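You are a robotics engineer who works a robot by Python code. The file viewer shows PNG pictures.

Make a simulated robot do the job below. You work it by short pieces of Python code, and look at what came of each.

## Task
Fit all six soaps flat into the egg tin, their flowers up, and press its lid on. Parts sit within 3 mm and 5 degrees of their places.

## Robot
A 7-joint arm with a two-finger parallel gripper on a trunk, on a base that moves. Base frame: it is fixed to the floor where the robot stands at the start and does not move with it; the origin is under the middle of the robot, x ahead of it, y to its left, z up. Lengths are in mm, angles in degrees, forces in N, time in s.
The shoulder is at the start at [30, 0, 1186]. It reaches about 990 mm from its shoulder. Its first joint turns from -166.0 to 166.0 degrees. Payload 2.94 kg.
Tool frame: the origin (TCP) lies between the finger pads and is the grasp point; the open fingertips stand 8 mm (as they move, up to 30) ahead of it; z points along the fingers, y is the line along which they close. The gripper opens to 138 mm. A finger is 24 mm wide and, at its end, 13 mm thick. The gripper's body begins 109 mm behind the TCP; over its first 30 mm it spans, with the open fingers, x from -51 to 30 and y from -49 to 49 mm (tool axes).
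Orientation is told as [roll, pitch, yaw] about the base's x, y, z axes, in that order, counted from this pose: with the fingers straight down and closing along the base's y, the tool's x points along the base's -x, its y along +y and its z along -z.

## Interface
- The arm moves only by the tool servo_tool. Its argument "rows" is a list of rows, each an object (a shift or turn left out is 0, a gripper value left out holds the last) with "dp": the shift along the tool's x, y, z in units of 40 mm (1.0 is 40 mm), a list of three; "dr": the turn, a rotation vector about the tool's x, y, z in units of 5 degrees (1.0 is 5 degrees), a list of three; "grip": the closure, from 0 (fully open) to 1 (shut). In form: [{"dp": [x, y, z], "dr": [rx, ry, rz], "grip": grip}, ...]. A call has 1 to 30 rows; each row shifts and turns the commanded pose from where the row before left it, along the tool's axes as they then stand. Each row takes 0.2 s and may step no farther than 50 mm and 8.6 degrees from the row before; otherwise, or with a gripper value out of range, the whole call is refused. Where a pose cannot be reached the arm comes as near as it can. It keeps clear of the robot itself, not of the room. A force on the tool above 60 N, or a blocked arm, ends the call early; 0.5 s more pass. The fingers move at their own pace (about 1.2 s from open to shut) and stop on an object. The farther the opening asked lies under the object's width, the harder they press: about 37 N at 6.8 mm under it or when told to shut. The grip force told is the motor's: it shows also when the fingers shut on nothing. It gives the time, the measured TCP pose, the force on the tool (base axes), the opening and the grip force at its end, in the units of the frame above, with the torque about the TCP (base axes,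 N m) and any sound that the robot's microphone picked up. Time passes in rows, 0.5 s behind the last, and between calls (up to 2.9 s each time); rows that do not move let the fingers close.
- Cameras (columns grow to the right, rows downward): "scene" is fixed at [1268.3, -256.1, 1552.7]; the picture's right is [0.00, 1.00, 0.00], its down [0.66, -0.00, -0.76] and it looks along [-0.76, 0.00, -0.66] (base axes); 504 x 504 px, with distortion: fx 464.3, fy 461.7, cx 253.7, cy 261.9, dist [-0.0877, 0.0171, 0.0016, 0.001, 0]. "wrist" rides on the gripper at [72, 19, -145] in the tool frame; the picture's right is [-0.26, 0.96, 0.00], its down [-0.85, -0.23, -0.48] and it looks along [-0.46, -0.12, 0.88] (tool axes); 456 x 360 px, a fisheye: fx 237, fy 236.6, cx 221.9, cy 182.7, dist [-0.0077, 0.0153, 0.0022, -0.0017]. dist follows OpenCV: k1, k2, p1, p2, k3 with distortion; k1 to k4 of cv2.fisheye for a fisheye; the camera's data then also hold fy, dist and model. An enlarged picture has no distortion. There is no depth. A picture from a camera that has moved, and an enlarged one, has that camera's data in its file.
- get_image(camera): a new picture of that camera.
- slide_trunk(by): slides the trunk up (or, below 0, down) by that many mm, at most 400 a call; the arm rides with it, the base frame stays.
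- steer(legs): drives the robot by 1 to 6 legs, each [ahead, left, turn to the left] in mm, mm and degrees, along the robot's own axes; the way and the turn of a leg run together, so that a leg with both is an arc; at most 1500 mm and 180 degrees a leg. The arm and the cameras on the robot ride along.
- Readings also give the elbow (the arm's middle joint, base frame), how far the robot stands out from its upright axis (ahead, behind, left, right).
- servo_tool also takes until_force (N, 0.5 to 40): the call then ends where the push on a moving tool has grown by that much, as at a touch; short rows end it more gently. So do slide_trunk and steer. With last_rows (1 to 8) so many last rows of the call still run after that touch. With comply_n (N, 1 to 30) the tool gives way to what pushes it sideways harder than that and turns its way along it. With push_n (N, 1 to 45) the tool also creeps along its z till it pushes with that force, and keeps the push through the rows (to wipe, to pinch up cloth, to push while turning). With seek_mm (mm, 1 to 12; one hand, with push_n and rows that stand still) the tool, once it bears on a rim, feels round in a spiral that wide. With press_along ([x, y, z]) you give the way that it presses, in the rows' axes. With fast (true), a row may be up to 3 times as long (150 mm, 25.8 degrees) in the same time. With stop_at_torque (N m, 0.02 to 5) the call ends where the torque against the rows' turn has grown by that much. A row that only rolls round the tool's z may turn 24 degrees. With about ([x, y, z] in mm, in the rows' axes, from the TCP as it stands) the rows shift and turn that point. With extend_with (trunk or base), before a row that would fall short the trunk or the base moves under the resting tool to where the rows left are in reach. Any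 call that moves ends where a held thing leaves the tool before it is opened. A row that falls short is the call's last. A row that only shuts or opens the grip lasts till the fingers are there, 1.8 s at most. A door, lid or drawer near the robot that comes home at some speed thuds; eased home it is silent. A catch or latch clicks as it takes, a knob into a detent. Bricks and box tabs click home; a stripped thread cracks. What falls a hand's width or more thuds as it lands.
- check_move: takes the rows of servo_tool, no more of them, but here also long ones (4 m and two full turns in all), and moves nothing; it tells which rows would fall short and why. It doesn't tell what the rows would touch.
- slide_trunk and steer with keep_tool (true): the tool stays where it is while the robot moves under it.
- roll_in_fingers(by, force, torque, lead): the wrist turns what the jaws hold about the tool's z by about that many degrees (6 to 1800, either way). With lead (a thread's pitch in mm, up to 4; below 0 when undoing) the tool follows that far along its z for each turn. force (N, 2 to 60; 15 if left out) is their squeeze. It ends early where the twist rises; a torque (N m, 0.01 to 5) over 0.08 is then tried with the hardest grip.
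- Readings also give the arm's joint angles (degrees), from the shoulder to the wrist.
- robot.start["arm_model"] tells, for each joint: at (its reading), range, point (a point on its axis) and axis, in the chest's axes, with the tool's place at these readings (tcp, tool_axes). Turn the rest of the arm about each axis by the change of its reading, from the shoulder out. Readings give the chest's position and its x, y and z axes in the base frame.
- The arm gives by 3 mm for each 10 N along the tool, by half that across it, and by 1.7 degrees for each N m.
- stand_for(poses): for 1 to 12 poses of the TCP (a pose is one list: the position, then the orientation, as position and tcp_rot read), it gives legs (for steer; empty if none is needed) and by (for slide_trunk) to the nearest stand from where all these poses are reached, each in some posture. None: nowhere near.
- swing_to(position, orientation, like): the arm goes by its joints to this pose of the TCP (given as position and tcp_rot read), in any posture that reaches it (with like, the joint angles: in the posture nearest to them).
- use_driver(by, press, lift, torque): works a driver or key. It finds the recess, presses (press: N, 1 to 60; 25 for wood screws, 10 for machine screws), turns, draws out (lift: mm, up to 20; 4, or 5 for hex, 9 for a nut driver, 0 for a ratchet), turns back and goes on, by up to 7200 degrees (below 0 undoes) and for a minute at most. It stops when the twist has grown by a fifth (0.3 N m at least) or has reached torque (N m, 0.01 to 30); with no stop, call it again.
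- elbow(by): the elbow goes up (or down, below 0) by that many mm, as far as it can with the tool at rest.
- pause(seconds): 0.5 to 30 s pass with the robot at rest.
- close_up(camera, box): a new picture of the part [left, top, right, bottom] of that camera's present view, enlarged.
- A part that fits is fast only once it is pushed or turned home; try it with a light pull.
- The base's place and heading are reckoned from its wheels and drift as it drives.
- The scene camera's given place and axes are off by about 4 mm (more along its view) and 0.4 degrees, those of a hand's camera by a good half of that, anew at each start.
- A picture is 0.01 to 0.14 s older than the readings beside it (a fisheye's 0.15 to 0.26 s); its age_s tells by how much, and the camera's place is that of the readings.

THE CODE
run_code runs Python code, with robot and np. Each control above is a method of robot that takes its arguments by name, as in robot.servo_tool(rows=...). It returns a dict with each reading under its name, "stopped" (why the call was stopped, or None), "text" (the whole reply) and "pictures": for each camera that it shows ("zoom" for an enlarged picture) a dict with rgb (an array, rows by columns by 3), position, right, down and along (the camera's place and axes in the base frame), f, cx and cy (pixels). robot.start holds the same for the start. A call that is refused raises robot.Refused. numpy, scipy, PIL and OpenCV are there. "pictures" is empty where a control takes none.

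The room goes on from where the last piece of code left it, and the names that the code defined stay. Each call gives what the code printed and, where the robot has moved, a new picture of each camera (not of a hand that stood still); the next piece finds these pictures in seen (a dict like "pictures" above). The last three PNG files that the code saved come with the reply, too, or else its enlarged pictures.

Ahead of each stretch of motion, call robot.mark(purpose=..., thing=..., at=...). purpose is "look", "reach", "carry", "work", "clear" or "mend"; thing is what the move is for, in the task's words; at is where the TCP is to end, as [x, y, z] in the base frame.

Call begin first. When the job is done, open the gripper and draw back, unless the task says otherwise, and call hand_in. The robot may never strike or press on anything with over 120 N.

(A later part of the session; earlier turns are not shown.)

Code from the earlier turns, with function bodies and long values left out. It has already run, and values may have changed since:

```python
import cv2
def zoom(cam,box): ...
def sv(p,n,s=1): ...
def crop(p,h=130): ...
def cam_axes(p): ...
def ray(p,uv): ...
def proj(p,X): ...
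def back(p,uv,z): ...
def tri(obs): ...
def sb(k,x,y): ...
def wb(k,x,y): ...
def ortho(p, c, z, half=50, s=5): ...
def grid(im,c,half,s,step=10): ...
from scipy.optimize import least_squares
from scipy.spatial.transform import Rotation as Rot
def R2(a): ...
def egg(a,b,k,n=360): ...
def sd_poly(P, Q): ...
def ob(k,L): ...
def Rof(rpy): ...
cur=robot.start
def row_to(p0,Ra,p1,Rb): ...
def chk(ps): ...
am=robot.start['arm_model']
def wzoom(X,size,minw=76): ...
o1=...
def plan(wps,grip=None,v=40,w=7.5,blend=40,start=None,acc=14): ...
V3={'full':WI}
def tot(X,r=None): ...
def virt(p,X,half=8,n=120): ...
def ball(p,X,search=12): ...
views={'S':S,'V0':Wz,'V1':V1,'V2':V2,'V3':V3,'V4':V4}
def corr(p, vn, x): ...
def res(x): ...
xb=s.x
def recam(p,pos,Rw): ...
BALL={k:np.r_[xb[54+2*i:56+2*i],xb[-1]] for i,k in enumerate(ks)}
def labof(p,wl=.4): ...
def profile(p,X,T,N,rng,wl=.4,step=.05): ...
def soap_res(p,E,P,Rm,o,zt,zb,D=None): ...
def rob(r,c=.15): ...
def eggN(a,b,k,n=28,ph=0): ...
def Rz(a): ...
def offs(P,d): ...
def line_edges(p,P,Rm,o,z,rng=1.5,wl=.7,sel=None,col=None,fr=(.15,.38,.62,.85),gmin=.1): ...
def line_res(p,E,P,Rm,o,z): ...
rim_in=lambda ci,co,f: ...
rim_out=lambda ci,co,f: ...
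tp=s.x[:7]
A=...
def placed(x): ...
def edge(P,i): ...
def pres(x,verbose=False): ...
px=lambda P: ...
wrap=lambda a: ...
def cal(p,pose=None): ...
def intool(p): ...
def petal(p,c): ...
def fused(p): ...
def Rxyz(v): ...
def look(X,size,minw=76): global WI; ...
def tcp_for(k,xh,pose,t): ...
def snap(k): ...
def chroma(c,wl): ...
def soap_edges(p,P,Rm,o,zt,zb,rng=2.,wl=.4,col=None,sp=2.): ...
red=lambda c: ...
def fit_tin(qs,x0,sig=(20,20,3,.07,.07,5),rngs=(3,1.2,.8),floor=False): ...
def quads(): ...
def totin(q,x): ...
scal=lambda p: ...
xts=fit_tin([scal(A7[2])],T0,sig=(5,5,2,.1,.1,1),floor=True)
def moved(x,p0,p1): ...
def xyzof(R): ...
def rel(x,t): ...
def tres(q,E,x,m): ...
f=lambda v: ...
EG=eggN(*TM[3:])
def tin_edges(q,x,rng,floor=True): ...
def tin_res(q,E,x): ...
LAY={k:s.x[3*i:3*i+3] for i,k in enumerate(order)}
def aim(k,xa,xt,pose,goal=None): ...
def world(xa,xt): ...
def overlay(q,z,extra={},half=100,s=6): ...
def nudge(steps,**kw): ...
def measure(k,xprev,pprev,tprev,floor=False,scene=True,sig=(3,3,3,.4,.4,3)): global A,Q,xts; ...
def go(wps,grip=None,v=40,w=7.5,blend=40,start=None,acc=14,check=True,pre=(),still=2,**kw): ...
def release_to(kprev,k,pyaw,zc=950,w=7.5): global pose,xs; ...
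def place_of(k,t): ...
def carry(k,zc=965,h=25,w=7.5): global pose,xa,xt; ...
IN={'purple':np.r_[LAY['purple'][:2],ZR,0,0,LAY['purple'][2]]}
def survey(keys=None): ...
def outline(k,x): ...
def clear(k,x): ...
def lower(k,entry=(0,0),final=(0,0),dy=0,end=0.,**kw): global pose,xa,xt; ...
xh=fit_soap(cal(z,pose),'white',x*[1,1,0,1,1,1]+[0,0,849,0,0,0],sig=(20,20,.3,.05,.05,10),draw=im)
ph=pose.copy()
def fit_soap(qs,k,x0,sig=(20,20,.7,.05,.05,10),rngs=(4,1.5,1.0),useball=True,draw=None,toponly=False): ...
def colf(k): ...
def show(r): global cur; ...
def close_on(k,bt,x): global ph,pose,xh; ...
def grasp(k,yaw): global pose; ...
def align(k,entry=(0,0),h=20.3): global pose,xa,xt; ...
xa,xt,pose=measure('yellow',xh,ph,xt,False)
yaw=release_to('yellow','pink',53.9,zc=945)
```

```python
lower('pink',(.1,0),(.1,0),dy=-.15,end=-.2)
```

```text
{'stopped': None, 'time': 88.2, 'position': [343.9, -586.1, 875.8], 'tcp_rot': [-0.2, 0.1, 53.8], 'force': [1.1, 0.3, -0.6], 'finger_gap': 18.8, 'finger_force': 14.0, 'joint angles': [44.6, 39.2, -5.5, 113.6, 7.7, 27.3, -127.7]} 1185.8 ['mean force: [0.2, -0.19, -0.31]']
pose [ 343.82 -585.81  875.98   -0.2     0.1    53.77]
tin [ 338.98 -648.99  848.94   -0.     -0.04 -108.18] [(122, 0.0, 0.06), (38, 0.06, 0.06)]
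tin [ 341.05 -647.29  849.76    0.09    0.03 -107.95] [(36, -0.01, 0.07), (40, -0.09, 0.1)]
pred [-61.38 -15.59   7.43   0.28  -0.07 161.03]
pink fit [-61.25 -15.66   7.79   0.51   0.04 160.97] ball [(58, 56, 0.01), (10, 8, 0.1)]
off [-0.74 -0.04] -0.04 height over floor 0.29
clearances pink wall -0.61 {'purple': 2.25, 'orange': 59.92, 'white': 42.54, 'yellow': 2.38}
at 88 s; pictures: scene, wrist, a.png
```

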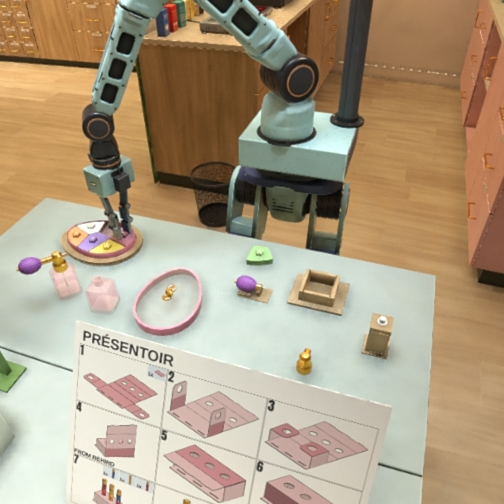

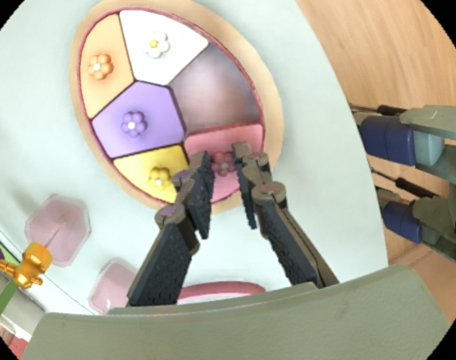

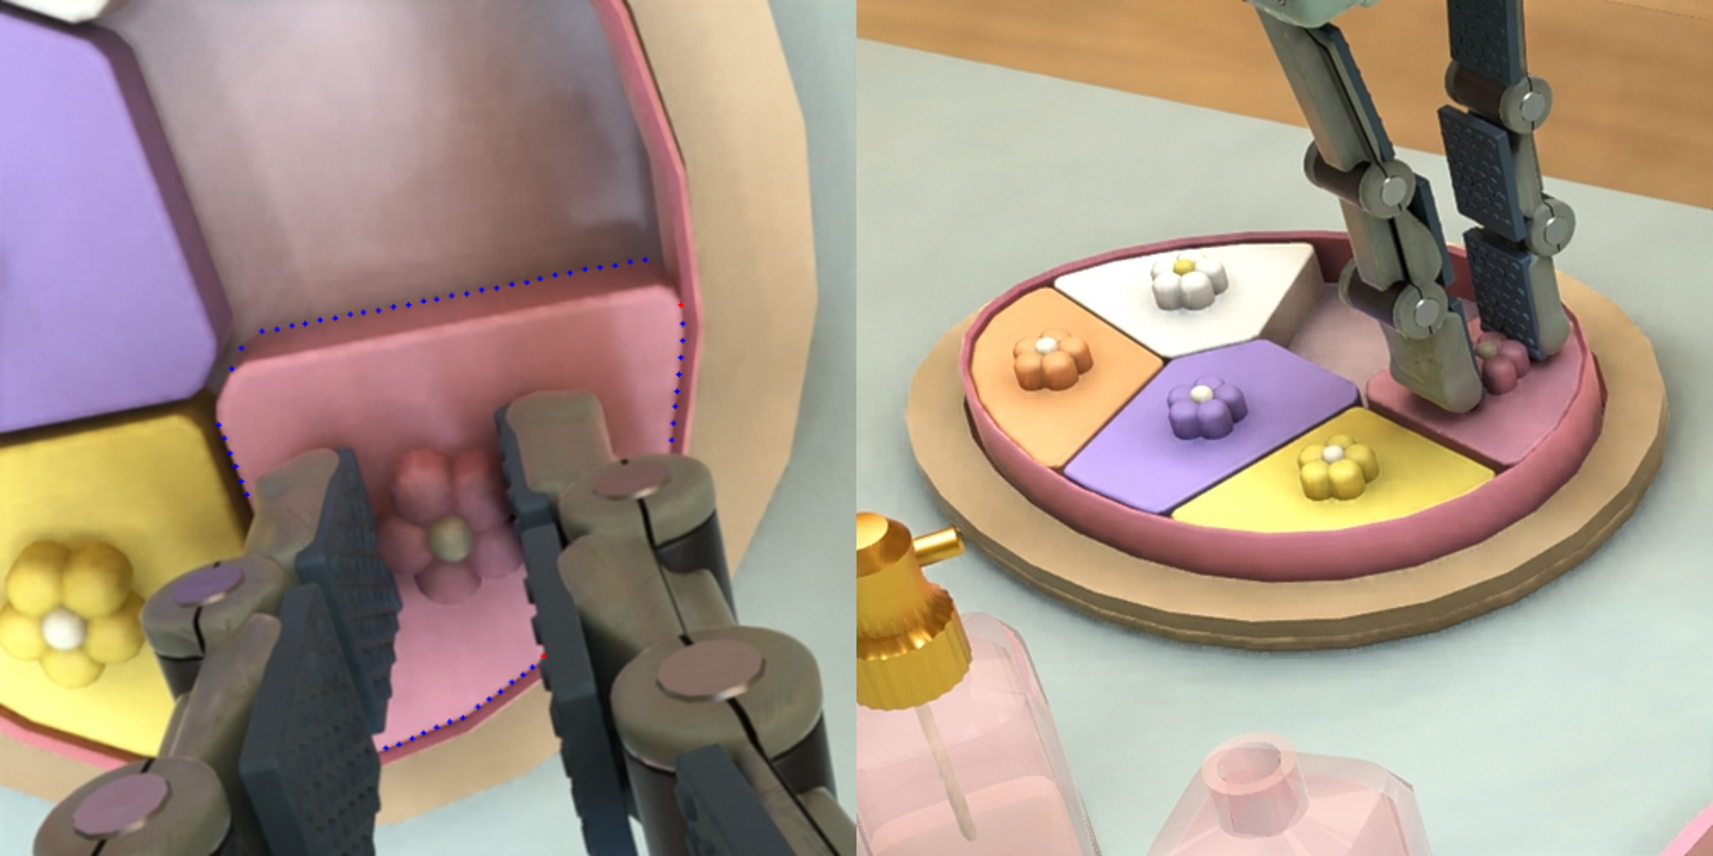

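```python
IN['pink']=xa.copy()
b=BALL['green'];print(b,cur['trunk travel left (down, up)'])
for py in [53.9,17.9,89.9]:
    yw=wrap(py-wrap(LAY['green'][2]+tp[3]))
    mid=(pose[:2]+b[:2])/2
    print(py,yw,chk([[pose[0],pose[1],935,0,0,pose[5]],[*mid,935,0,0,(pose[5]+yw)/2],[b[0],b[1],935,0,0,yw],[b[0],b[1],898,0,0,yw],[b[0],b[1],864,0,0,yw]]))
def fk(q,chest=None):
    Rm=np.eye(3);t=np.zeros(3);pts=[]
    for a0,a,p,ax in zip(am['at'],q,am['point'],am['axis']):
        p=np.array(p);pts.append(Rm@p+t);Rj=Rot.from_rotvec(np.array(ax)*(a-a0),degrees=True).as_matrix();t=t+Rm@(p-Rj@p);Rm=Rm@Rj
    return np.array(pts+[Rm@np.array(am['tcp'])+t])
for j4 in [141,144,147]:
    P_=fk([0,30,0,j4,0,0,0]);print(j4,np.linalg.norm(P_[5]-P_[1]))
sh=np.array(cur['chest position'])+30*np.array([.95,-.312,0]);print(np.linalg.norm(np.r_[b[:2],868+272]-sh))
```

```text
[ 407.92 -242.77  849.18] [-406.0, 47.0]
53.9 -103.72465188209546 would fall short: row 3, 4, 5 (row 3: joint 4 at its end (1 is at the shoulder); short by 86.0 mm and 39.0 degrees; the last pose is in reach with the trunk moved by -200.0 mm; with extend_with the robot looks for a place from which the rows are in reach)
17.9 -139.72465188209546 would fall short: row 3, 4, 5 (row 3: joint 4 at its end (1 is at the shoulder); short by 79.0 mm and 43.0 degrees; the last pose is in reach with the trunk moved by -200.0 mm; with extend_with the robot looks for a place from which the rows are in reach)
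89.9 -67.72465188209546 would fall short: row 3, 4, 5 (row 3: joint 4 at its end (1 is at the shoulder); short by 84.0 mm and 30.0 degrees; the last pose is in reach with the trunk moved by -200.0 mm; with extend_with the robot looks for a place from which the rows are in reach)
141 301.67110562693
144 284.65671263376476
147 267.4487242456523
249.77584927209108
at 88 s; pictures: scene, wrist
```

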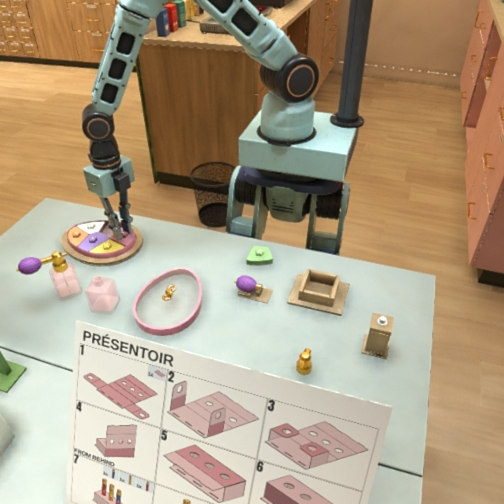

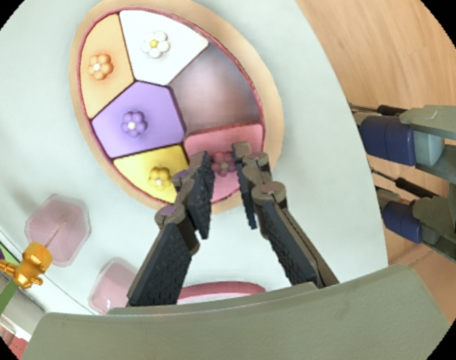

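```python
robot.mark(purpose='clear',thing='pink soap',at=[float(v) for v in pose[:3]])
show(robot.servo_tool(rows=[{'grip':0.8}]))
yaw=wrap(53.9-wrap(LAY['green'][2]+tp[3]))
robot.mark(purpose='reach',thing='green soap',at=[float(b[0]),float(b[1]),868.])
m=pose[:2]+.45*(b[:2]-pose[:2])
go([[pose[0],pose[1],925,pose[5]],[m[0],m[1],925,pose[5]+.45*(yaw-pose[5])]],v=40,w=8.4,blend=30,start=pose,still=0)
show(robot.steer(legs=[[-90,-50,0]],keep_tool=True));print(cur['robot x, y, heading'])
print(chk([[b[0],b[1],925,0,0,yaw],[b[0],b[1],898,0,0,yaw],[b[0],b[1],864,0,0,yaw]]))
```

```text
{'stopped': None, 'time': 88.8, 'position': [343.9, -586.1, 875.8], 'tcp_rot': [-0.2, 0.1, 53.8], 'force': [0.1, 0.1, -0.7], 'finger_gap': 27.6, 'finger_force': 0.1, 'joint angles': [44.6, 39.2, -5.5, 113.6, 7.7, 27.3, -127.7]} 1185.8 ['mean force: [-0.07, -0.37, -0.46]']
{'stopped': None, 'time': 91.6, 'position': [371.7, -433.0, 925.3], 'tcp_rot': [-0.3, 0.1, -16.9], 'force': [0.9, 0.0, -0.3], 'finger_gap': 27.0, 'finger_force': 0.0, 'joint angles': [11.1, 23.3, -24.9, 136.7, 23.8, 23.8, -57.4]} 1186.2 []
{'stopped': None, 'time': 94.3, 'position': [371.4, -432.8, 925.3], 'tcp_rot': [-0.2, 0.2, -16.8], 'force': [0.2, 0.1, 0.8], 'finger_gap': 27.0, 'finger_force': 0.1, 'joint angles': [-2.3, 29.2, -25.6, 125.8, 24.7, 29.8, -43.4]} 1187.2 []
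[39.4, -181.4, -18.1]
every row is in reach
at 94 s; pictures: scene, wrist
```

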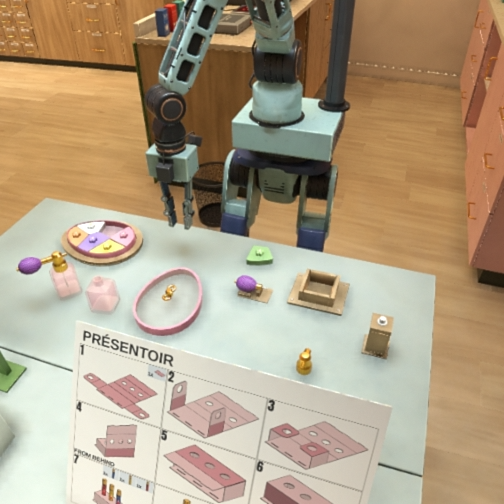

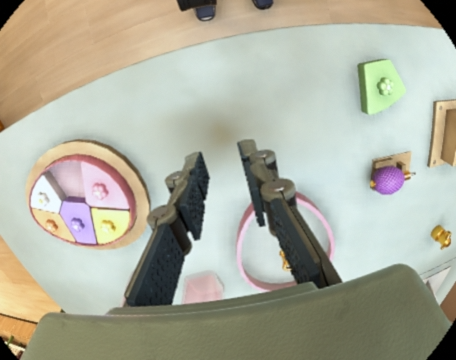

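```python
z=look(b-[0,0,12],110);pose=fused(z)
xg=fit_soap(cal(z,pose),'green',[b[0],b[1],848.7,0,0,0],sig=(20,20,.7,.05,.05,10),rngs=(6,3,1.2))
zt_=wzoom(tp[:3],210);xt=fit_tin([cal(zt_,pose)],np.r_[tp[:3],0,0,tp[3]],sig=(20,20,.5,.05,.05,5),rngs=(6,3,1.5,1))
tp[:4]=[xt[0],xt[1],849.4,xt[5]]
b=xg[:3]
go([[b[0],b[1],925,yaw+xg[5]],[b[0],b[1],895,yaw+xg[5]]],grip=.76,v=40,w=8.4,blend=30,start=pose)
z=look(b-[0,0,14],115);pose=fused(z);print(pose);im=z['rgb'].copy()
xs=fit_soap(cal(z,pose),'green',[b[0],b[1],848.5,0,0,0],sig=(20,20,.7,.05,.05,10),draw=im)
sv(np.hstack([cv2.resize(im,(504,504)),zoom('scene',[56,196,148,288])['rgb']]),'a.png',1.7)
```

```text
green fit [ 404.51 -244.71  848.39    0.     -0.     -0.13] ball [(91, 91, 0.04)]
tin [ 337.25 -646.53  850.44   -0.03    0.01 -107.93] [(68, 0.07, 0.08), (38, -0.01, 0.09)]
{'stopped': None, 'time': 97.6, 'position': [404.3, -243.9, 894.8], 'tcp_rot': [0.1, 0.0, -103.8], 'force': [-0.4, -0.5, -0.6], 'finger_gap': 33.4, 'finger_force': 0.0, 'joint angles': [-45.1, 34.5, -39.4, 134.5, 52.2, 27.0, 47.7]} 1186.8 ['mean force: [-0.05, 0.43, -0.41]']
[ 404.48 -243.79  894.52    0.11   -0.03 -103.83]
green fit [ 408.17 -242.24  849.09   -0.      0.01   -0.04] ball [(65, 65, 0.05)]
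at 98 s; pictures: scene, wrist, a.png
```

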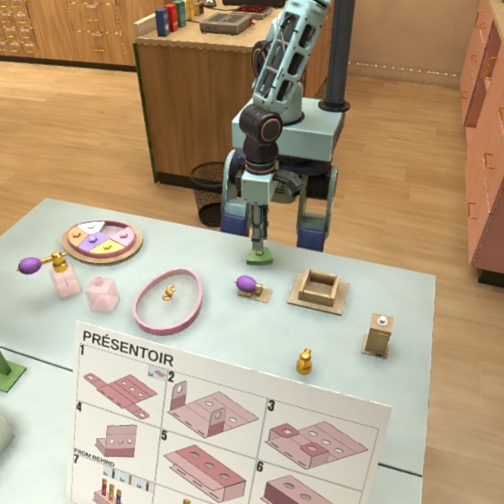

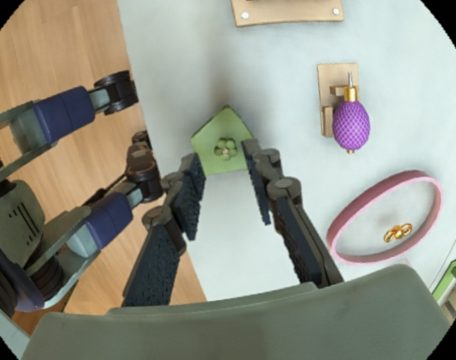

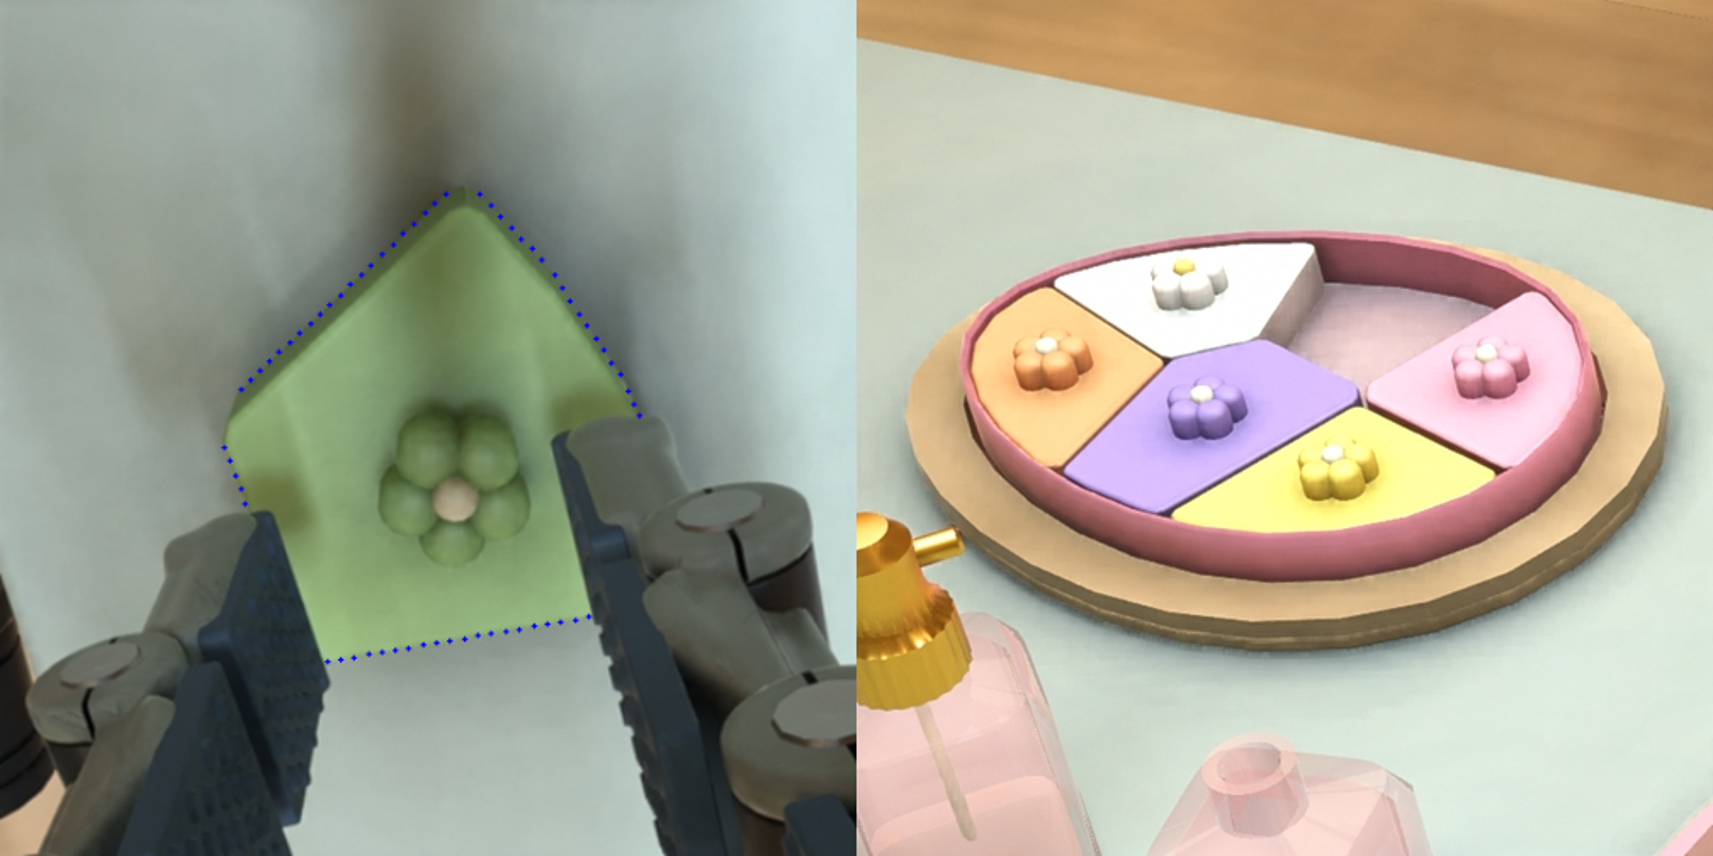

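```python
grasp('green',yaw)
tp[:2]=[338.,-649.5]
carry('green',zc=935,h=23,w=8.4)
survey();clear('green',xa)
```

```text
{'stopped': None, 'time': 99.4, 'position': [407.0, -241.6, 868.7], 'tcp_rot': [0.1, 0.0, -103.8], 'force': [0.5, -0.8, 0.5], 'finger_gap': 33.4, 'finger_force': 0.0, 'joint angles': [-40.8, 37.8, -33.9, 133.6, 57.3, 23.9, 43.6]} 1186.8 []
green fit [ 408.1  -242.45  848.72   -0.01    0.01    0.04] ball [(55, 55, 0.01)]
ball in tool [-0.27  0.71 20.66]
{'stopped': None, 'time': 100.6, 'position': [408.5, -241.6, 868.3], 'tcp_rot': [0.1, 0.0, -103.8], 'force': [0.0, 1.0, -0.1], 'finger_gap': 19.3, 'finger_force': 14.7, 'joint angles': [-40.7, 38.0, -33.8, 133.4, 57.4, 24.0, 43.6]} 1186.8 ['mean force: [0.24, 0.23, -0.12]']
green fit [ 409.97 -242.36  849.22   -0.01    0.01   -0.09] ball [(57, 57, 0.04)]
ball in tool [-0.46  0.65 19.58]
[ 306.19 -625.52  876.47   54.12]
{'stopped': None, 'time': 106.1, 'position': [305.5, -625.4, 897.5], 'tcp_rot': [0.4, 0.0, 54.0], 'force': [-1.1, 0.1, -0.8], 'finger_gap': 19.3, 'finger_force': 14.1, 'joint angles': [37.0, 41.4, -8.0, 103.5, 8.8, 36.0, -122.4]} 1187.6 ['mean force: [-0.02, 0.09, -0.83]']
pose [ 305.62 -625.48  898.28    0.4    -0.04   54.04]
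tin [ 337.62 -648.29  849.89    0.04    0.02 -108.31] [(79, -0.01, 0.11), (56, 0.0, 0.07)]
tin [ 341.08 -647.27  849.76    0.09    0.03 -107.93] [(33, -0.02, 0.09), (48, -0.05, 0.12)]
pred [-12.31 -38.17  28.8   -0.16   0.11 -93.97]
green fit [-12.13 -38.29  28.9   -0.15   0.1  -93.93] ball [(57, 57, 0.05), (50, 14, 0.52)]
off [ 1.54 -0.12] 0.33 height over floor 21.4
purple fit [ 4.31 23.35  7.5   0.    0.   64.52] ball [(36, 36, 0.09)]
    purple off [ 0.22 -0.72] 0.08
orange fit [ 57.3   16.89   7.49  -0.     0.   128.42] ball [(65, 59, 0.06)]
    orange off [-0.12  0.68] -0.01
white fit [ 42.09 -26.18   7.5    0.     0.   113.49] ball [(56, 56, 0.01)]
    white off [1.83 1.39] 0.2
yellow fit [ -43.92   35.74    7.5    -0.      0.   -109.76]  [(17, 15, 0.03)]
    yellow off [0.46 0.65] -0.61
pink fit [-60.79 -15.65   7.5    0.     0.   161.04] ball [(26, 25, 0.07)]
    pink off [-0.28 -0.03] 0.03
clearances green wall 0.17 {'purple': 0.55, 'orange': 27.67, 'white': 2.1, 'yellow': 12.64, 'pink': 3.26}
at 106 s; pictures: scene, wrist, a.png
```

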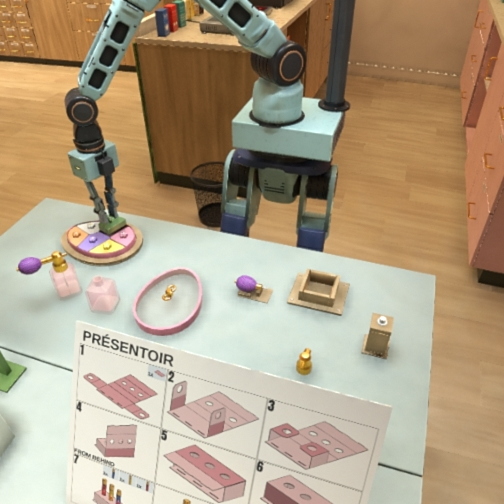

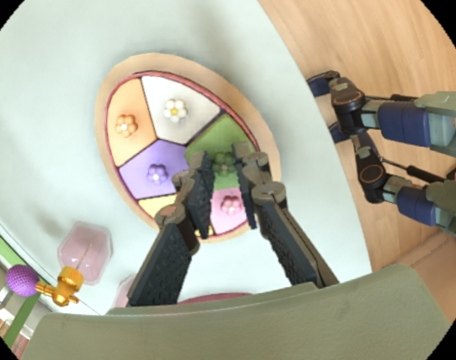

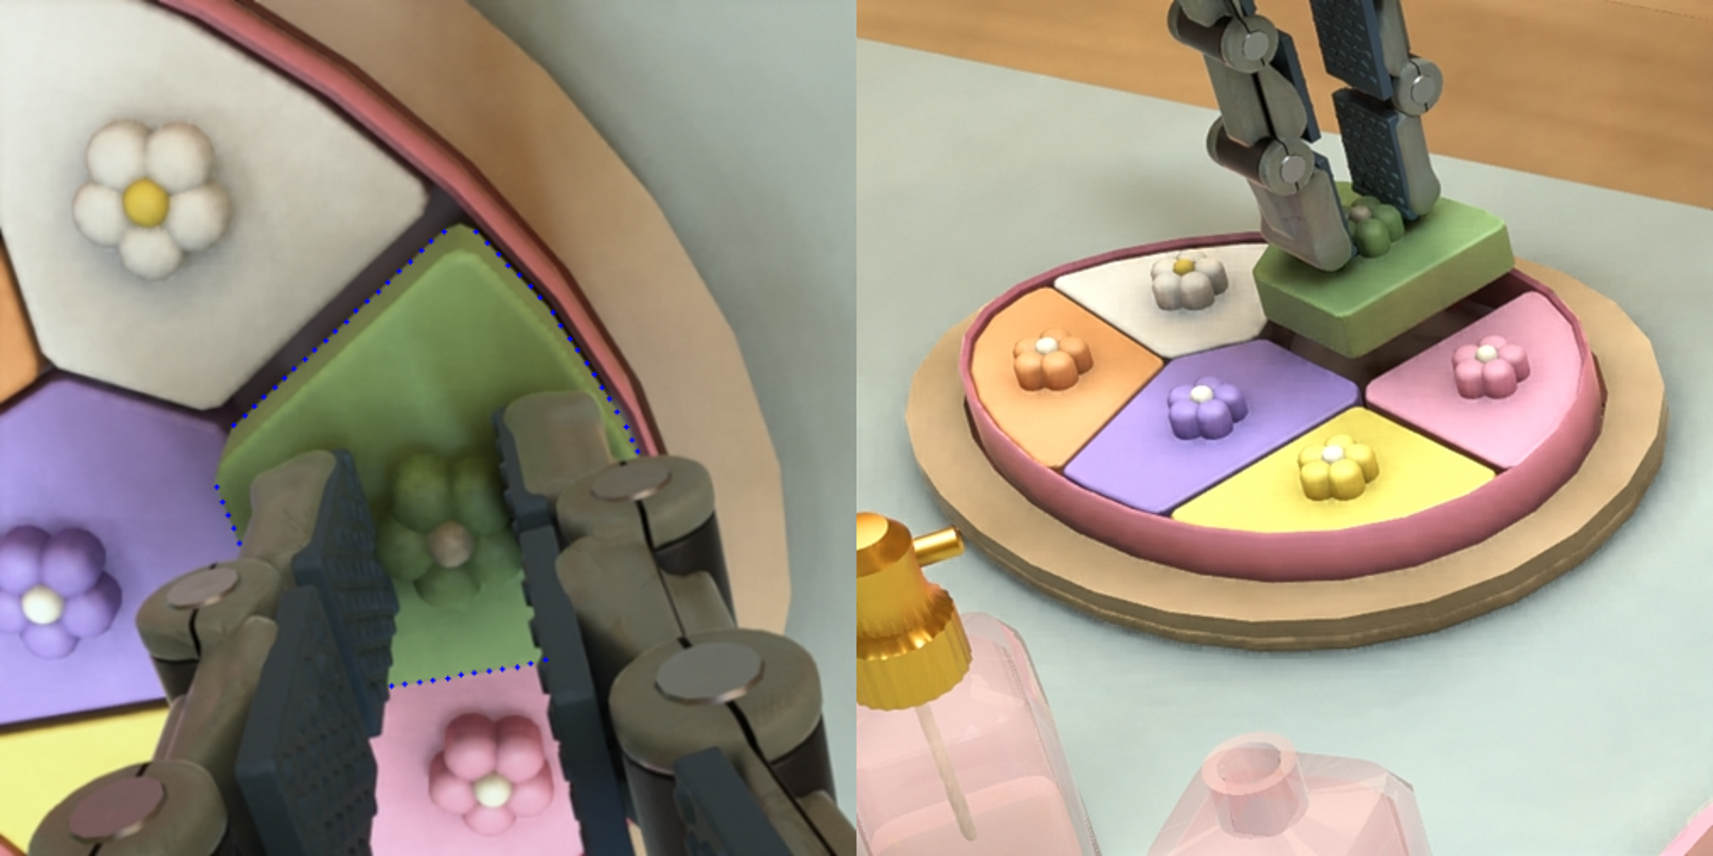

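```python
lower('green',(.5,-.15),(.3,-.1),end=-.2)
```

```text
{'stopped': None, 'time': 108.5, 'position': [307.6, -624.3, 876.2], 'tcp_rot': [0.3, 0.0, 54.1], 'force': [0.0, -1.6, 1.0], 'finger_gap': 19.3, 'finger_force': 14.0, 'joint angles': [37.4, 43.8, -7.3, 103.8, 9.1, 33.1, -122.5]} 1187.6 ['mean force: [0.87, -1.0, 0.95]']
pose [ 307.1  -623.98  876.54    0.24    0.02   54.03]
tin [ 338.71 -649.48  849.59    0.03    0.02 -108.23] [(85, -0.05, 0.03), (60, 0.03, 0.04)]
tin [ 341.07 -647.24  849.76    0.09    0.03 -107.91] [(37, -0.03, 0.08), (46, -0.05, 0.11)]
pred [-14.99 -38.55   7.36  -0.03   0.01 -94.06]
green fit [-14.72 -38.72   8.07   0.02   0.26 -94.33] ball [(37, 36, 0.04), (15, 15, 0.05)]
off [-1.05 -0.56] -0.08 height over floor 0.57
clearances green wall -0.25 {'purple': 1.79, 'orange': 29.89, 'white': 4.8, 'yellow': 11.89, 'pink': 1.05}
at 109 s; pictures: scene, wrist, a.png
```

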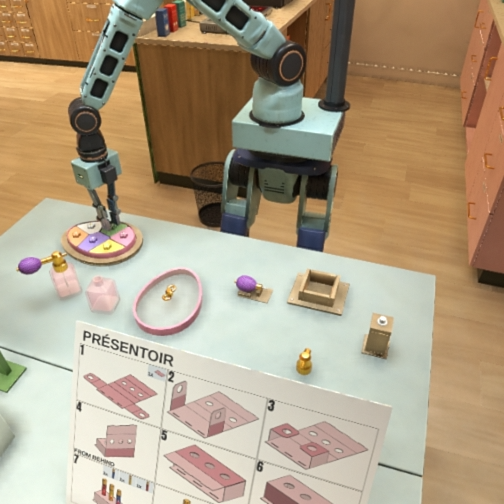

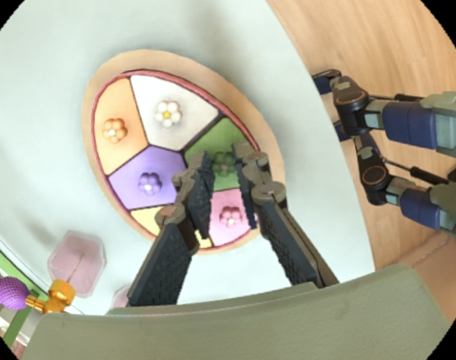

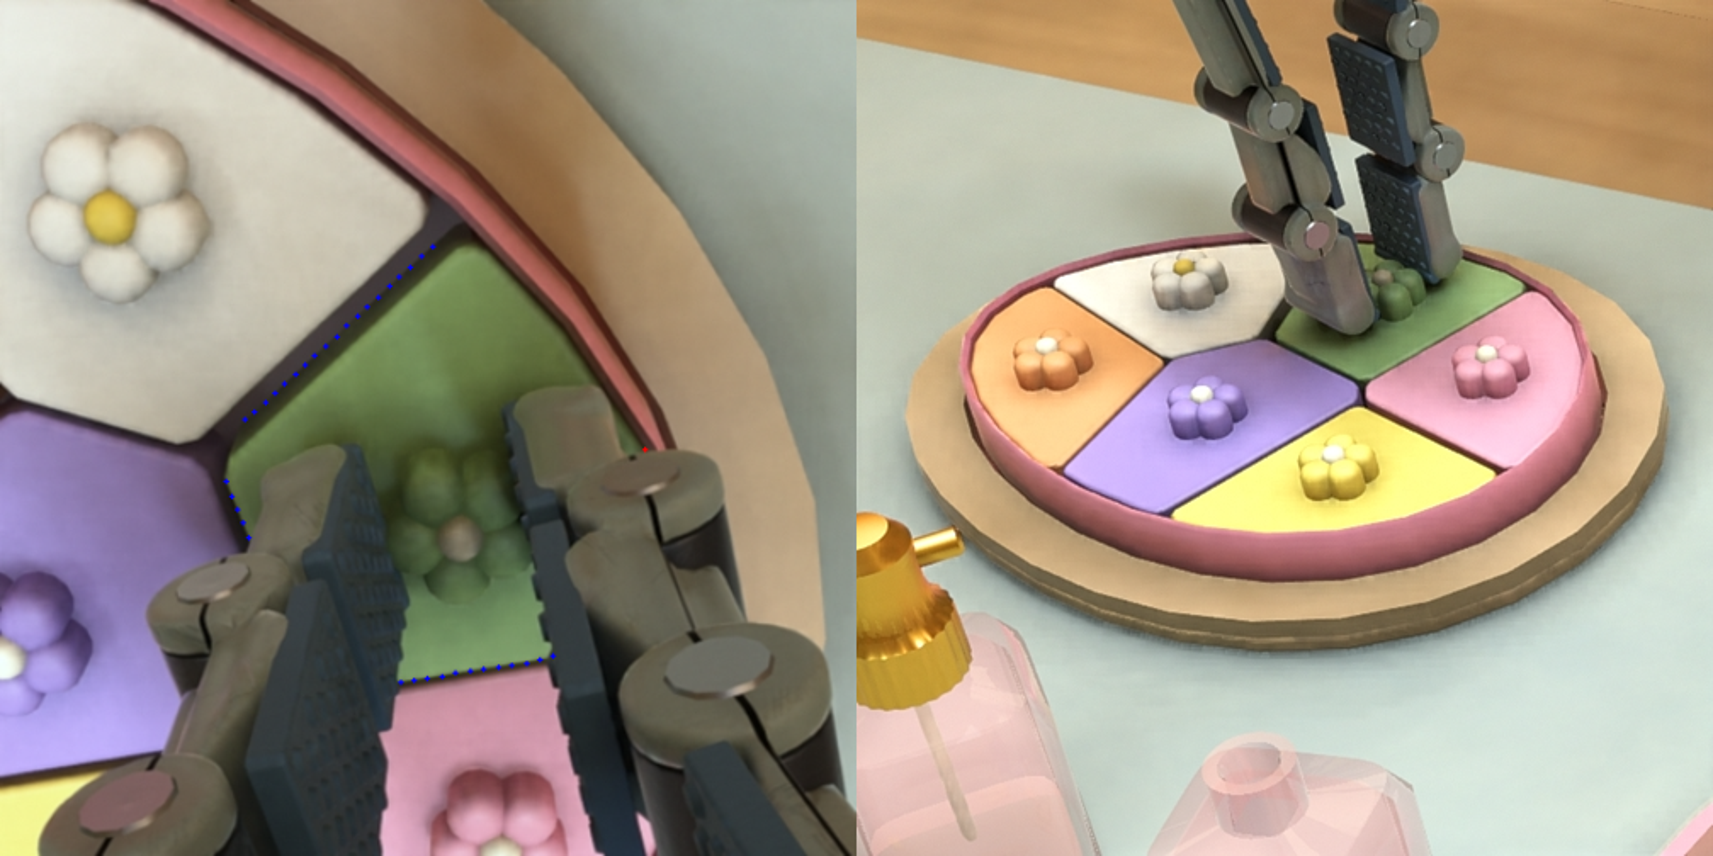

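```python
IN['green']=xa.copy()
survey(['white','orange','purple','pink'])
qs_=totin(scal(A[2]),xts)
for k in ['white','orange','purple','pink']:
    qw=totin(cal(wzoom(world(IN[k],xt)[:3]-[0,0,5],70),pose),xt)
    d1,r1,_=ball(qw,IN[k][:3],5);d2,r2,_=ball(qs_,IN[k][:3],5)
    X,er=tri([(qw,proj(qw,qw['position']+200*d1)[0]),(qs_,proj(qs_,qs_['position']+1000*d2)[0])]);print(k,X[:2]-LAY[k][:2],X[2],er)
clear('white',IN['white'])
sv(overlay(totin(cal(A[1],pose),xt),-1.5),'a.png')
```

```text
white fit [ 41.72 -26.3    7.51   0.     0.   113.56] ball [(56, 56, 0.05)]
    white off [1.46 1.28] 0.27
orange fit [ 57.04  17.23   7.5    0.     0.   128.51] ball [(65, 64, 0.01)]
    orange off [-0.38  1.02] 0.08
purple fit [ 3.83 23.41  7.5   0.    0.   64.65] ball [(38, 38, 0.05)]
    purple off [-0.27 -0.67] 0.21
pink fit [-60.86 -16.06   7.5    0.     0.   160.95] ball [(29, 27, 0.06)]
    pink off [-0.35 -0.44] -0.07
white [1.47 0.99] 7.7070839525456005 [0.02, 0.02]
orange [-0.29  0.78] 7.862095152453604 [0.03, 0.03]
purple [ 0.14 -1.05] 7.656383862460479 [0.03, 0.03]
pink [-0.33 -0.62] 7.639629411724625 [0.05, 0.05]
clearances white wall -0.2 {'purple': 1.28, 'orange': 0.56, 'yellow': 47.71, 'pink': 42.21, 'green': 4.4}
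at 109 s; pictures: a.png
```

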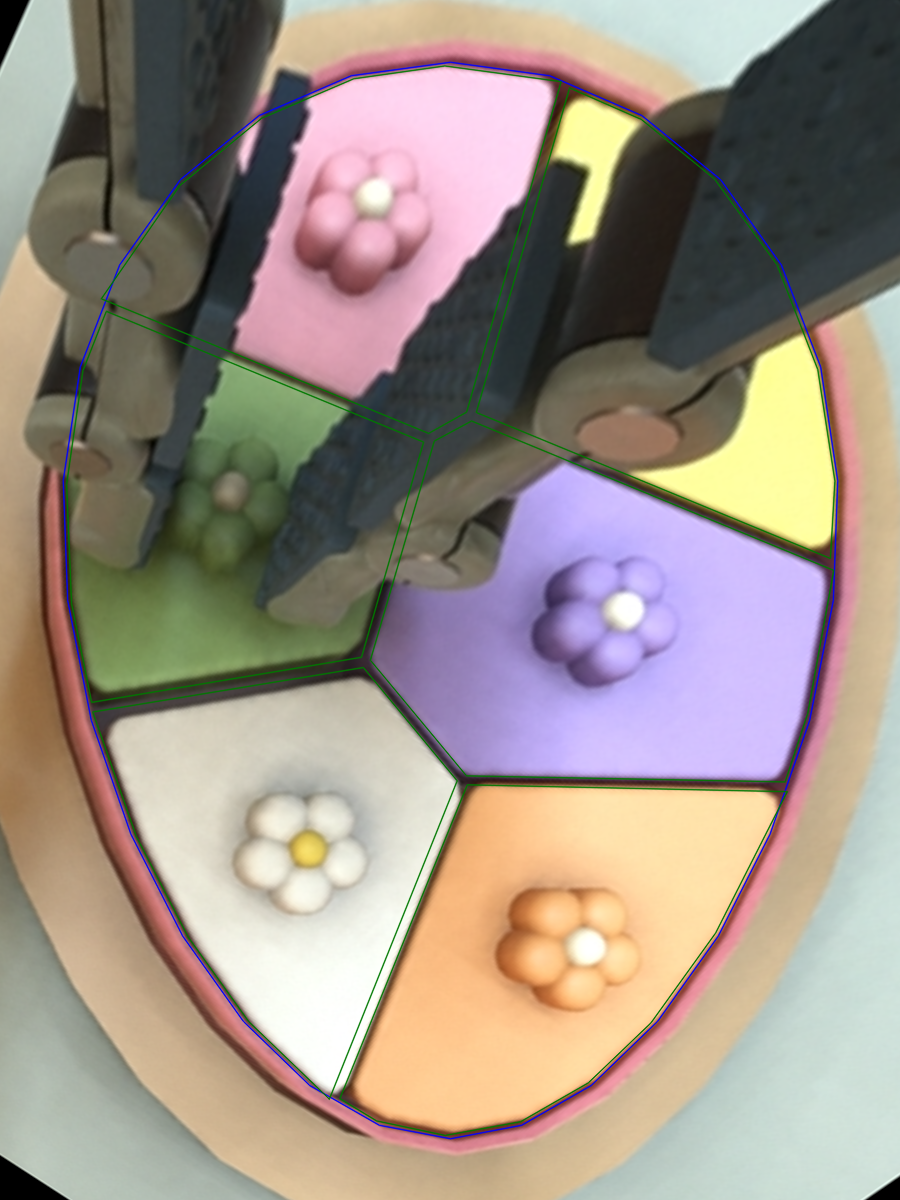

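```python
LV=[]
for vn in ['S','V0','V1','V2','V3']:
    q=recam(views[vn]['lid'],*corr(views[vn]['lid'],vn,xb));q['name']=vn;LV.append(q)
kn=recam(V3['knob'],*corr(V3['knob'],'V3',xb))
KT,er=tri([(LV[0],[1219/1.6-504,319/1.6]),(LV[1],[230,734-456]),(LV[2],o1['lid']),(kn,[1088-912,247])]);print(KT,er)
c=KT[:2]
sv(np.hstack([grid(ortho(q,c,848,105,4),c,105,4)[:,80:-80] for q in [LV[0],LV[1],LV[4]]]),'a.png')
sk=zoom('scene',[168-20,292-20,168+20,292+20]);sk=scal(sk)
sv(np.hstack([virt(sk,KT-[0,0,7],30,700)['rgb'],virt(kn,KT-[0,0,7],30,700)['rgb']]),'b.png')
```

```text
[ 553.3  -441.41  861.66] [0.1, 0.48, 0.39, 0.27]
at 109 s; pictures: b.png
```

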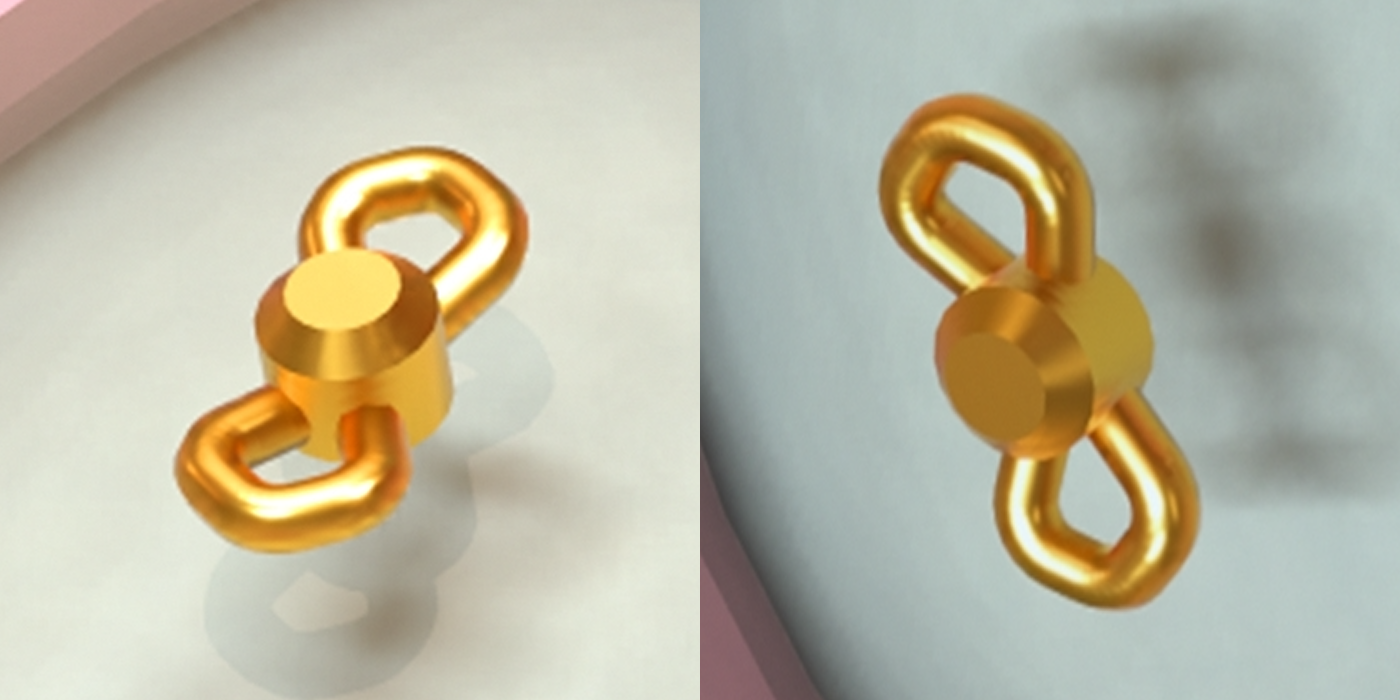

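View /workdir/runs/start0/a.png

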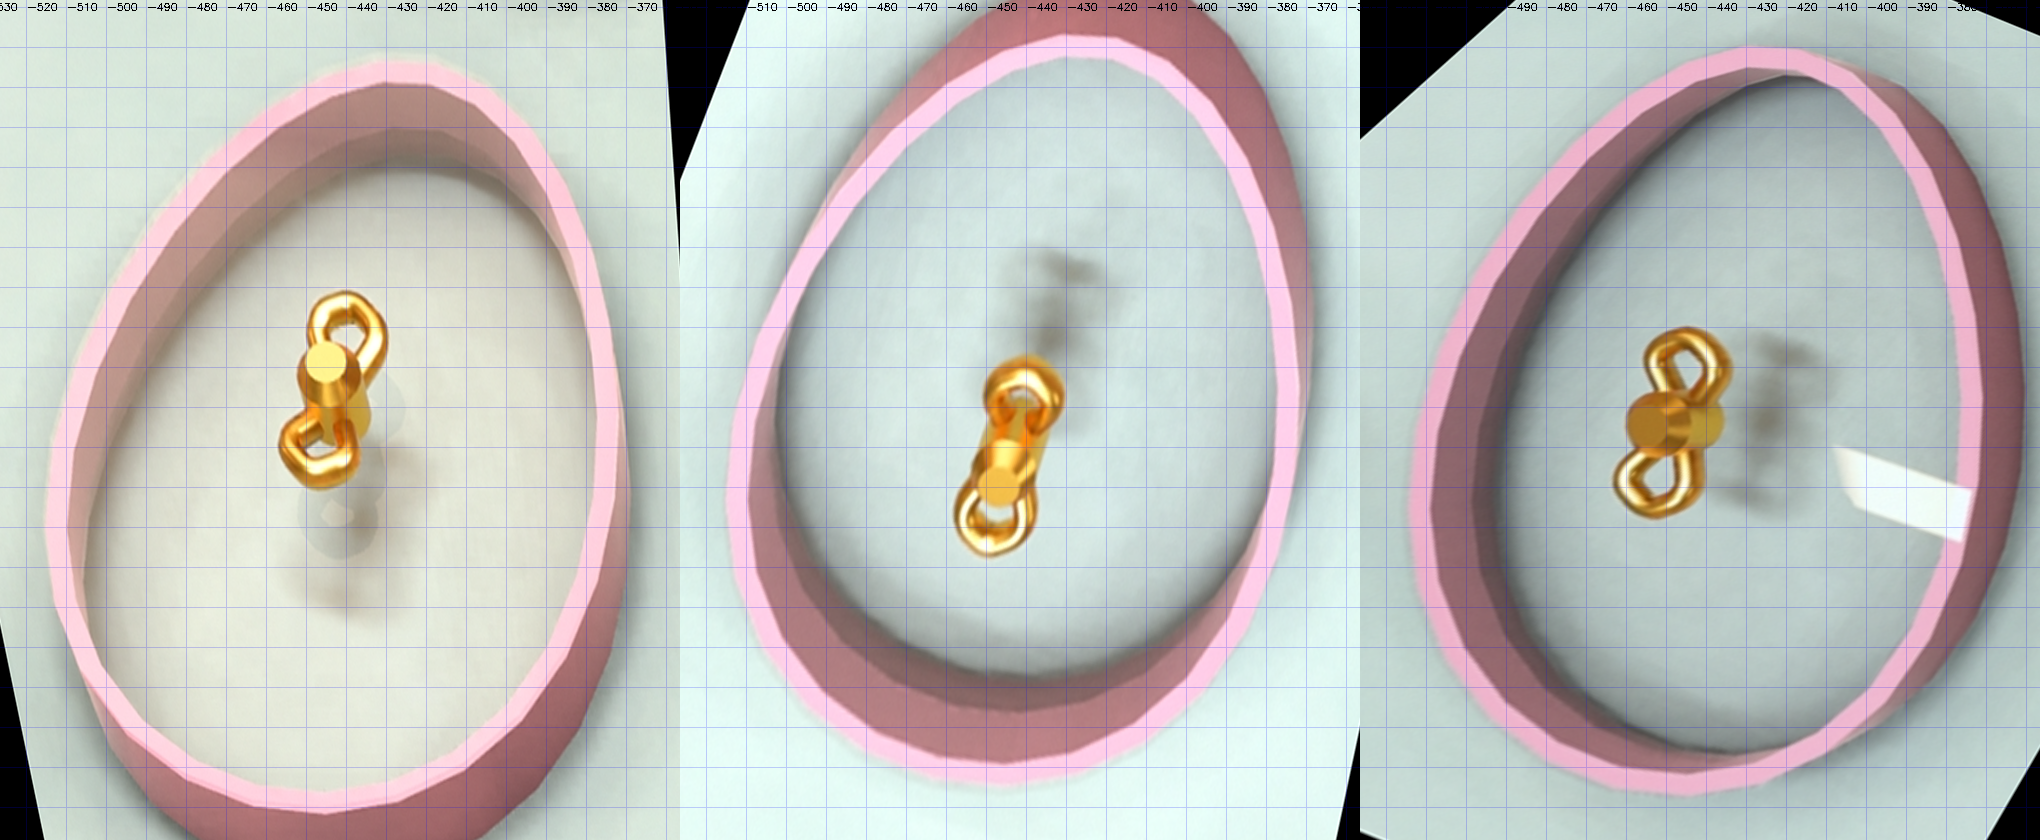

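```python
pk=lambda c:c[1]>11 and -.9*c[1]<c[2]<.55*c[1]
LM=np.array([0,5.5,20.])   # inner offset, outer offset, height of the ring
def lid_edges(q,x,rng,m=None):
    m=LM if m is None else m;Rm=Rxyz(x[3:]);o=x[:3]
    Ei=line_edges(q,offs(EG,m[0]),Rm,o,0,rng,.7,col=lambda ci,co,f:pk(co) and np.linalg.norm(ci-co)>8 and (f<0 or co[0]>ci[0]+4))
    Eo=line_edges(q,offs(EG,m[1]),Rm,o,0,rng,.7,col=lambda ci,co,f:pk(ci) and np.linalg.norm(ci-co)>8 and (f>0 or ci[0]>co[0]+4))
    Eb=line_edges(q,offs(EG,m[1]),Rm,o,-m[2],rng,.3,sel=lambda f:f<-.2,col=lambda ci,co,f:pk(ci) and np.linalg.norm(ci-co)>8)
    return Ei,Eo,Eb
def lid_res(q,E,x,m=None):
    m=LM if m is None else m;Rm=Rxyz(x[3:])
    return [line_res(q,e,offs(EG,w),Rm,x[:3],z) if e else np.zeros(0) for e,w,z in zip(E,[m[0],m[1],m[1]],[0,0,-m[2]])]
xl=np.array([549.5,-440.7,845,0,0,169.]);shl=np.zeros((5,3))
for rng in [2.5,1.5,1]:
    Es=[lid_edges(q,xl+np.r_[shl[i],0,0,0],rng) for i,q in enumerate(LV)]
    f=lambda v:np.concatenate([rob(np.concatenate(lid_res(q,Es[i],np.r_[v[:3]+v[7+3*i:10+3*i],0,0,v[3]],v[4:7])),.6 if rng>2 else .2) for i,q in enumerate(LV)]+[v[7:]*.6])
    s=least_squares(f,np.r_[xl[:3],xl[5],LM,shl.ravel()]);xl=np.r_[s.x[:3],0,0,s.x[3]];LM=s.x[4:7];shl=s.x[7:].reshape(5,3);print(xl,LM,np.median(abs(s.fun)))
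print(shl,[[len(e) for e in E] for E in Es])
KN=Rz(xl[5]).T@(KT-xl[:3]);print('knob top in lid',KN);M=cv2.moments(EG.astype(np.float32));print('centroid',M['m10']/M['m00'])
for i in [0,1,4]:
    q=LV[i];E=line_edges(q,offs(EG,LM[0]),Rz(xl[5]),xl[:3]+shl[i],-12,2.5,sel=lambda f:f>.35,gmin=.05)
    print('step',least_squares(lambda z:rob(line_res(q,E,offs(EG,LM[0]),Rz(xl[5]),xl[:3]+shl[i],z[0]),.5),[-12]).x)
q=virt(sk,KT-[0,0,7],30,700)
for nm,uv in [('cyl top front',(335,380)),('cyl bottom front',(345,458))]:
    d=ray(q,uv)[0];o=q['position'];h=d[:2]/np.linalg.norm(d[:2]);t=((KT[:2]-o[:2])@h-8)/np.linalg.norm(d[:2]);print(nm,(o+t*d)[2]-xl[2])
```

```text
[ 551.79 -440.56  843.32    0.      0.    169.02] [ 0.21  5.4  19.54] 0.4998705391228129
[ 551.55 -439.94  843.97    0.      0.    168.4 ] [-0.51  4.88 19.63] 0.24441683168615258
[ 551.63 -439.61  844.22    0.      0.    168.08] [-0.82  4.63 19.62] 0.19934133833236437
[[ 0.14 -0.01  0.18]
 [ 0.17 -0.23 -0.19]
 [ 0.3   0.07 -0.04]
 [-0.05  0.66 -0.31]
 [-0.57 -0.49  0.35]] [[71, 69, 14], [47, 66, 25], [53, 76, 21], [45, 65, 15], [54, 79, 26]]
knob top in lid [-2.    1.42 17.44]
centroid -3.725085996716375
step [-10.32]
step [-13.8]
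step [-11.19]
cyl top front 14.930588299142528
cyl bottom front 5.621885217129602
at 109 s; pictures: none, as the robot has not moved
```

```python
xl[5]=166.5;xl[2]=845.5;LM=np.array([0,5.4,20.]);shl*=0
for rng in [3.5,2.5,2.5,1.5,1]:
    Es=[lid_edges(q,xl+np.r_[shl[i],0,0,0],rng) for i,q in enumerate(LV)]
    f=lambda v:np.concatenate([rob(np.concatenate(lid_res(q,Es[i],np.r_[v[:3]+v[7+3*i:10+3*i],0,0,v[3]],v[4:7])),1.5 if rng>2 else .2) for i,q in enumerate(LV)]+[v[7:]*.6])
    s=least_squares(f,np.r_[xl[:3],xl[5],LM,shl.ravel()]);xl=np.r_[s.x[:3],0,0,s.x[3]];LM=s.x[4:7];shl=s.x[7:].reshape(5,3);print(xl,LM,np.median(abs(s.fun)))
print(shl,[[len(e) for e in E] for E in Es])
KN=Rz(xl[5]).T@(KT-xl[:3]);print('knob top in lid',KN)
for i in [0,1,4]:
    q=LV[i];E=line_edges(q,offs(EG,LM[0]),Rz(xl[5]),xl[:3]+shl[i],-12,2.5,sel=lambda f:f>.35,gmin=.05)
    print('step',least_squares(lambda z:rob(line_res(q,E,offs(EG,LM[0]),Rz(xl[5]),xl[:3]+shl[i],z[0]),.5),[-12]).x)
ims=[]
for i in [0,1,4]:
    im=cv2.resize(LV[i]['rgb'],None,fx=1.4,fy=1.4)
    for w_,z_,c_ in [(LM[0],0,(0,0,255)),(LM[1],0,(0,0,255)),(LM[1],-LM[2],(0,150,0))]:
        P=offs(EG,w_);uv=proj(LV[i],xl[:3]+shl[i]+np.c_[P,np.full(28,z_)]@Rz(xl[5]).T);cv2.polylines(im,[np.round(((uv+.5)*1.4-.5)*16).astype(np.int32)],True,c_,1,cv2.LINE_AA,4)
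    ims.append(cv2.resize(im,(660,660)))
sv(np.hstack(ims),'c.png')
```

```text
[ 553.29 -440.93  845.72    0.      0.    166.08] [ 0.57  5.87 19.83] 0.105975594554098
[ 553.19 -440.92  845.96    0.      0.    165.98] [ 0.52  5.99 19.75] 0.07350549917393076
[ 553.18 -440.92  845.98    0.      0.    165.98] [ 0.52  5.99 19.76] 0.06652352504376566
[ 553.22 -440.96  845.77    0.      0.    165.97] [ 0.55  6.02 19.78] 0.06946011569235515
[ 553.22 -440.97  845.76    0.      0.    165.97] [ 0.56  6.02 19.77] 0.06416554265338117
[[ 1.33 -0.02 -0.23]
 [-0.69 -0.02  0.08]
 [-0.8  -0.52  0.33]
 [ 0.34  0.42 -0.7 ]
 [-0.17  0.14  0.53]] [[112, 112, 34], [112, 111, 36], [112, 112, 35], [112, 112, 34], [109, 112, 28]]
knob top in lid [-0.18  0.42 15.89]
step [-10.26]
step [-10.37]
step [-10.38]
at 109 s; pictures: c.png
```

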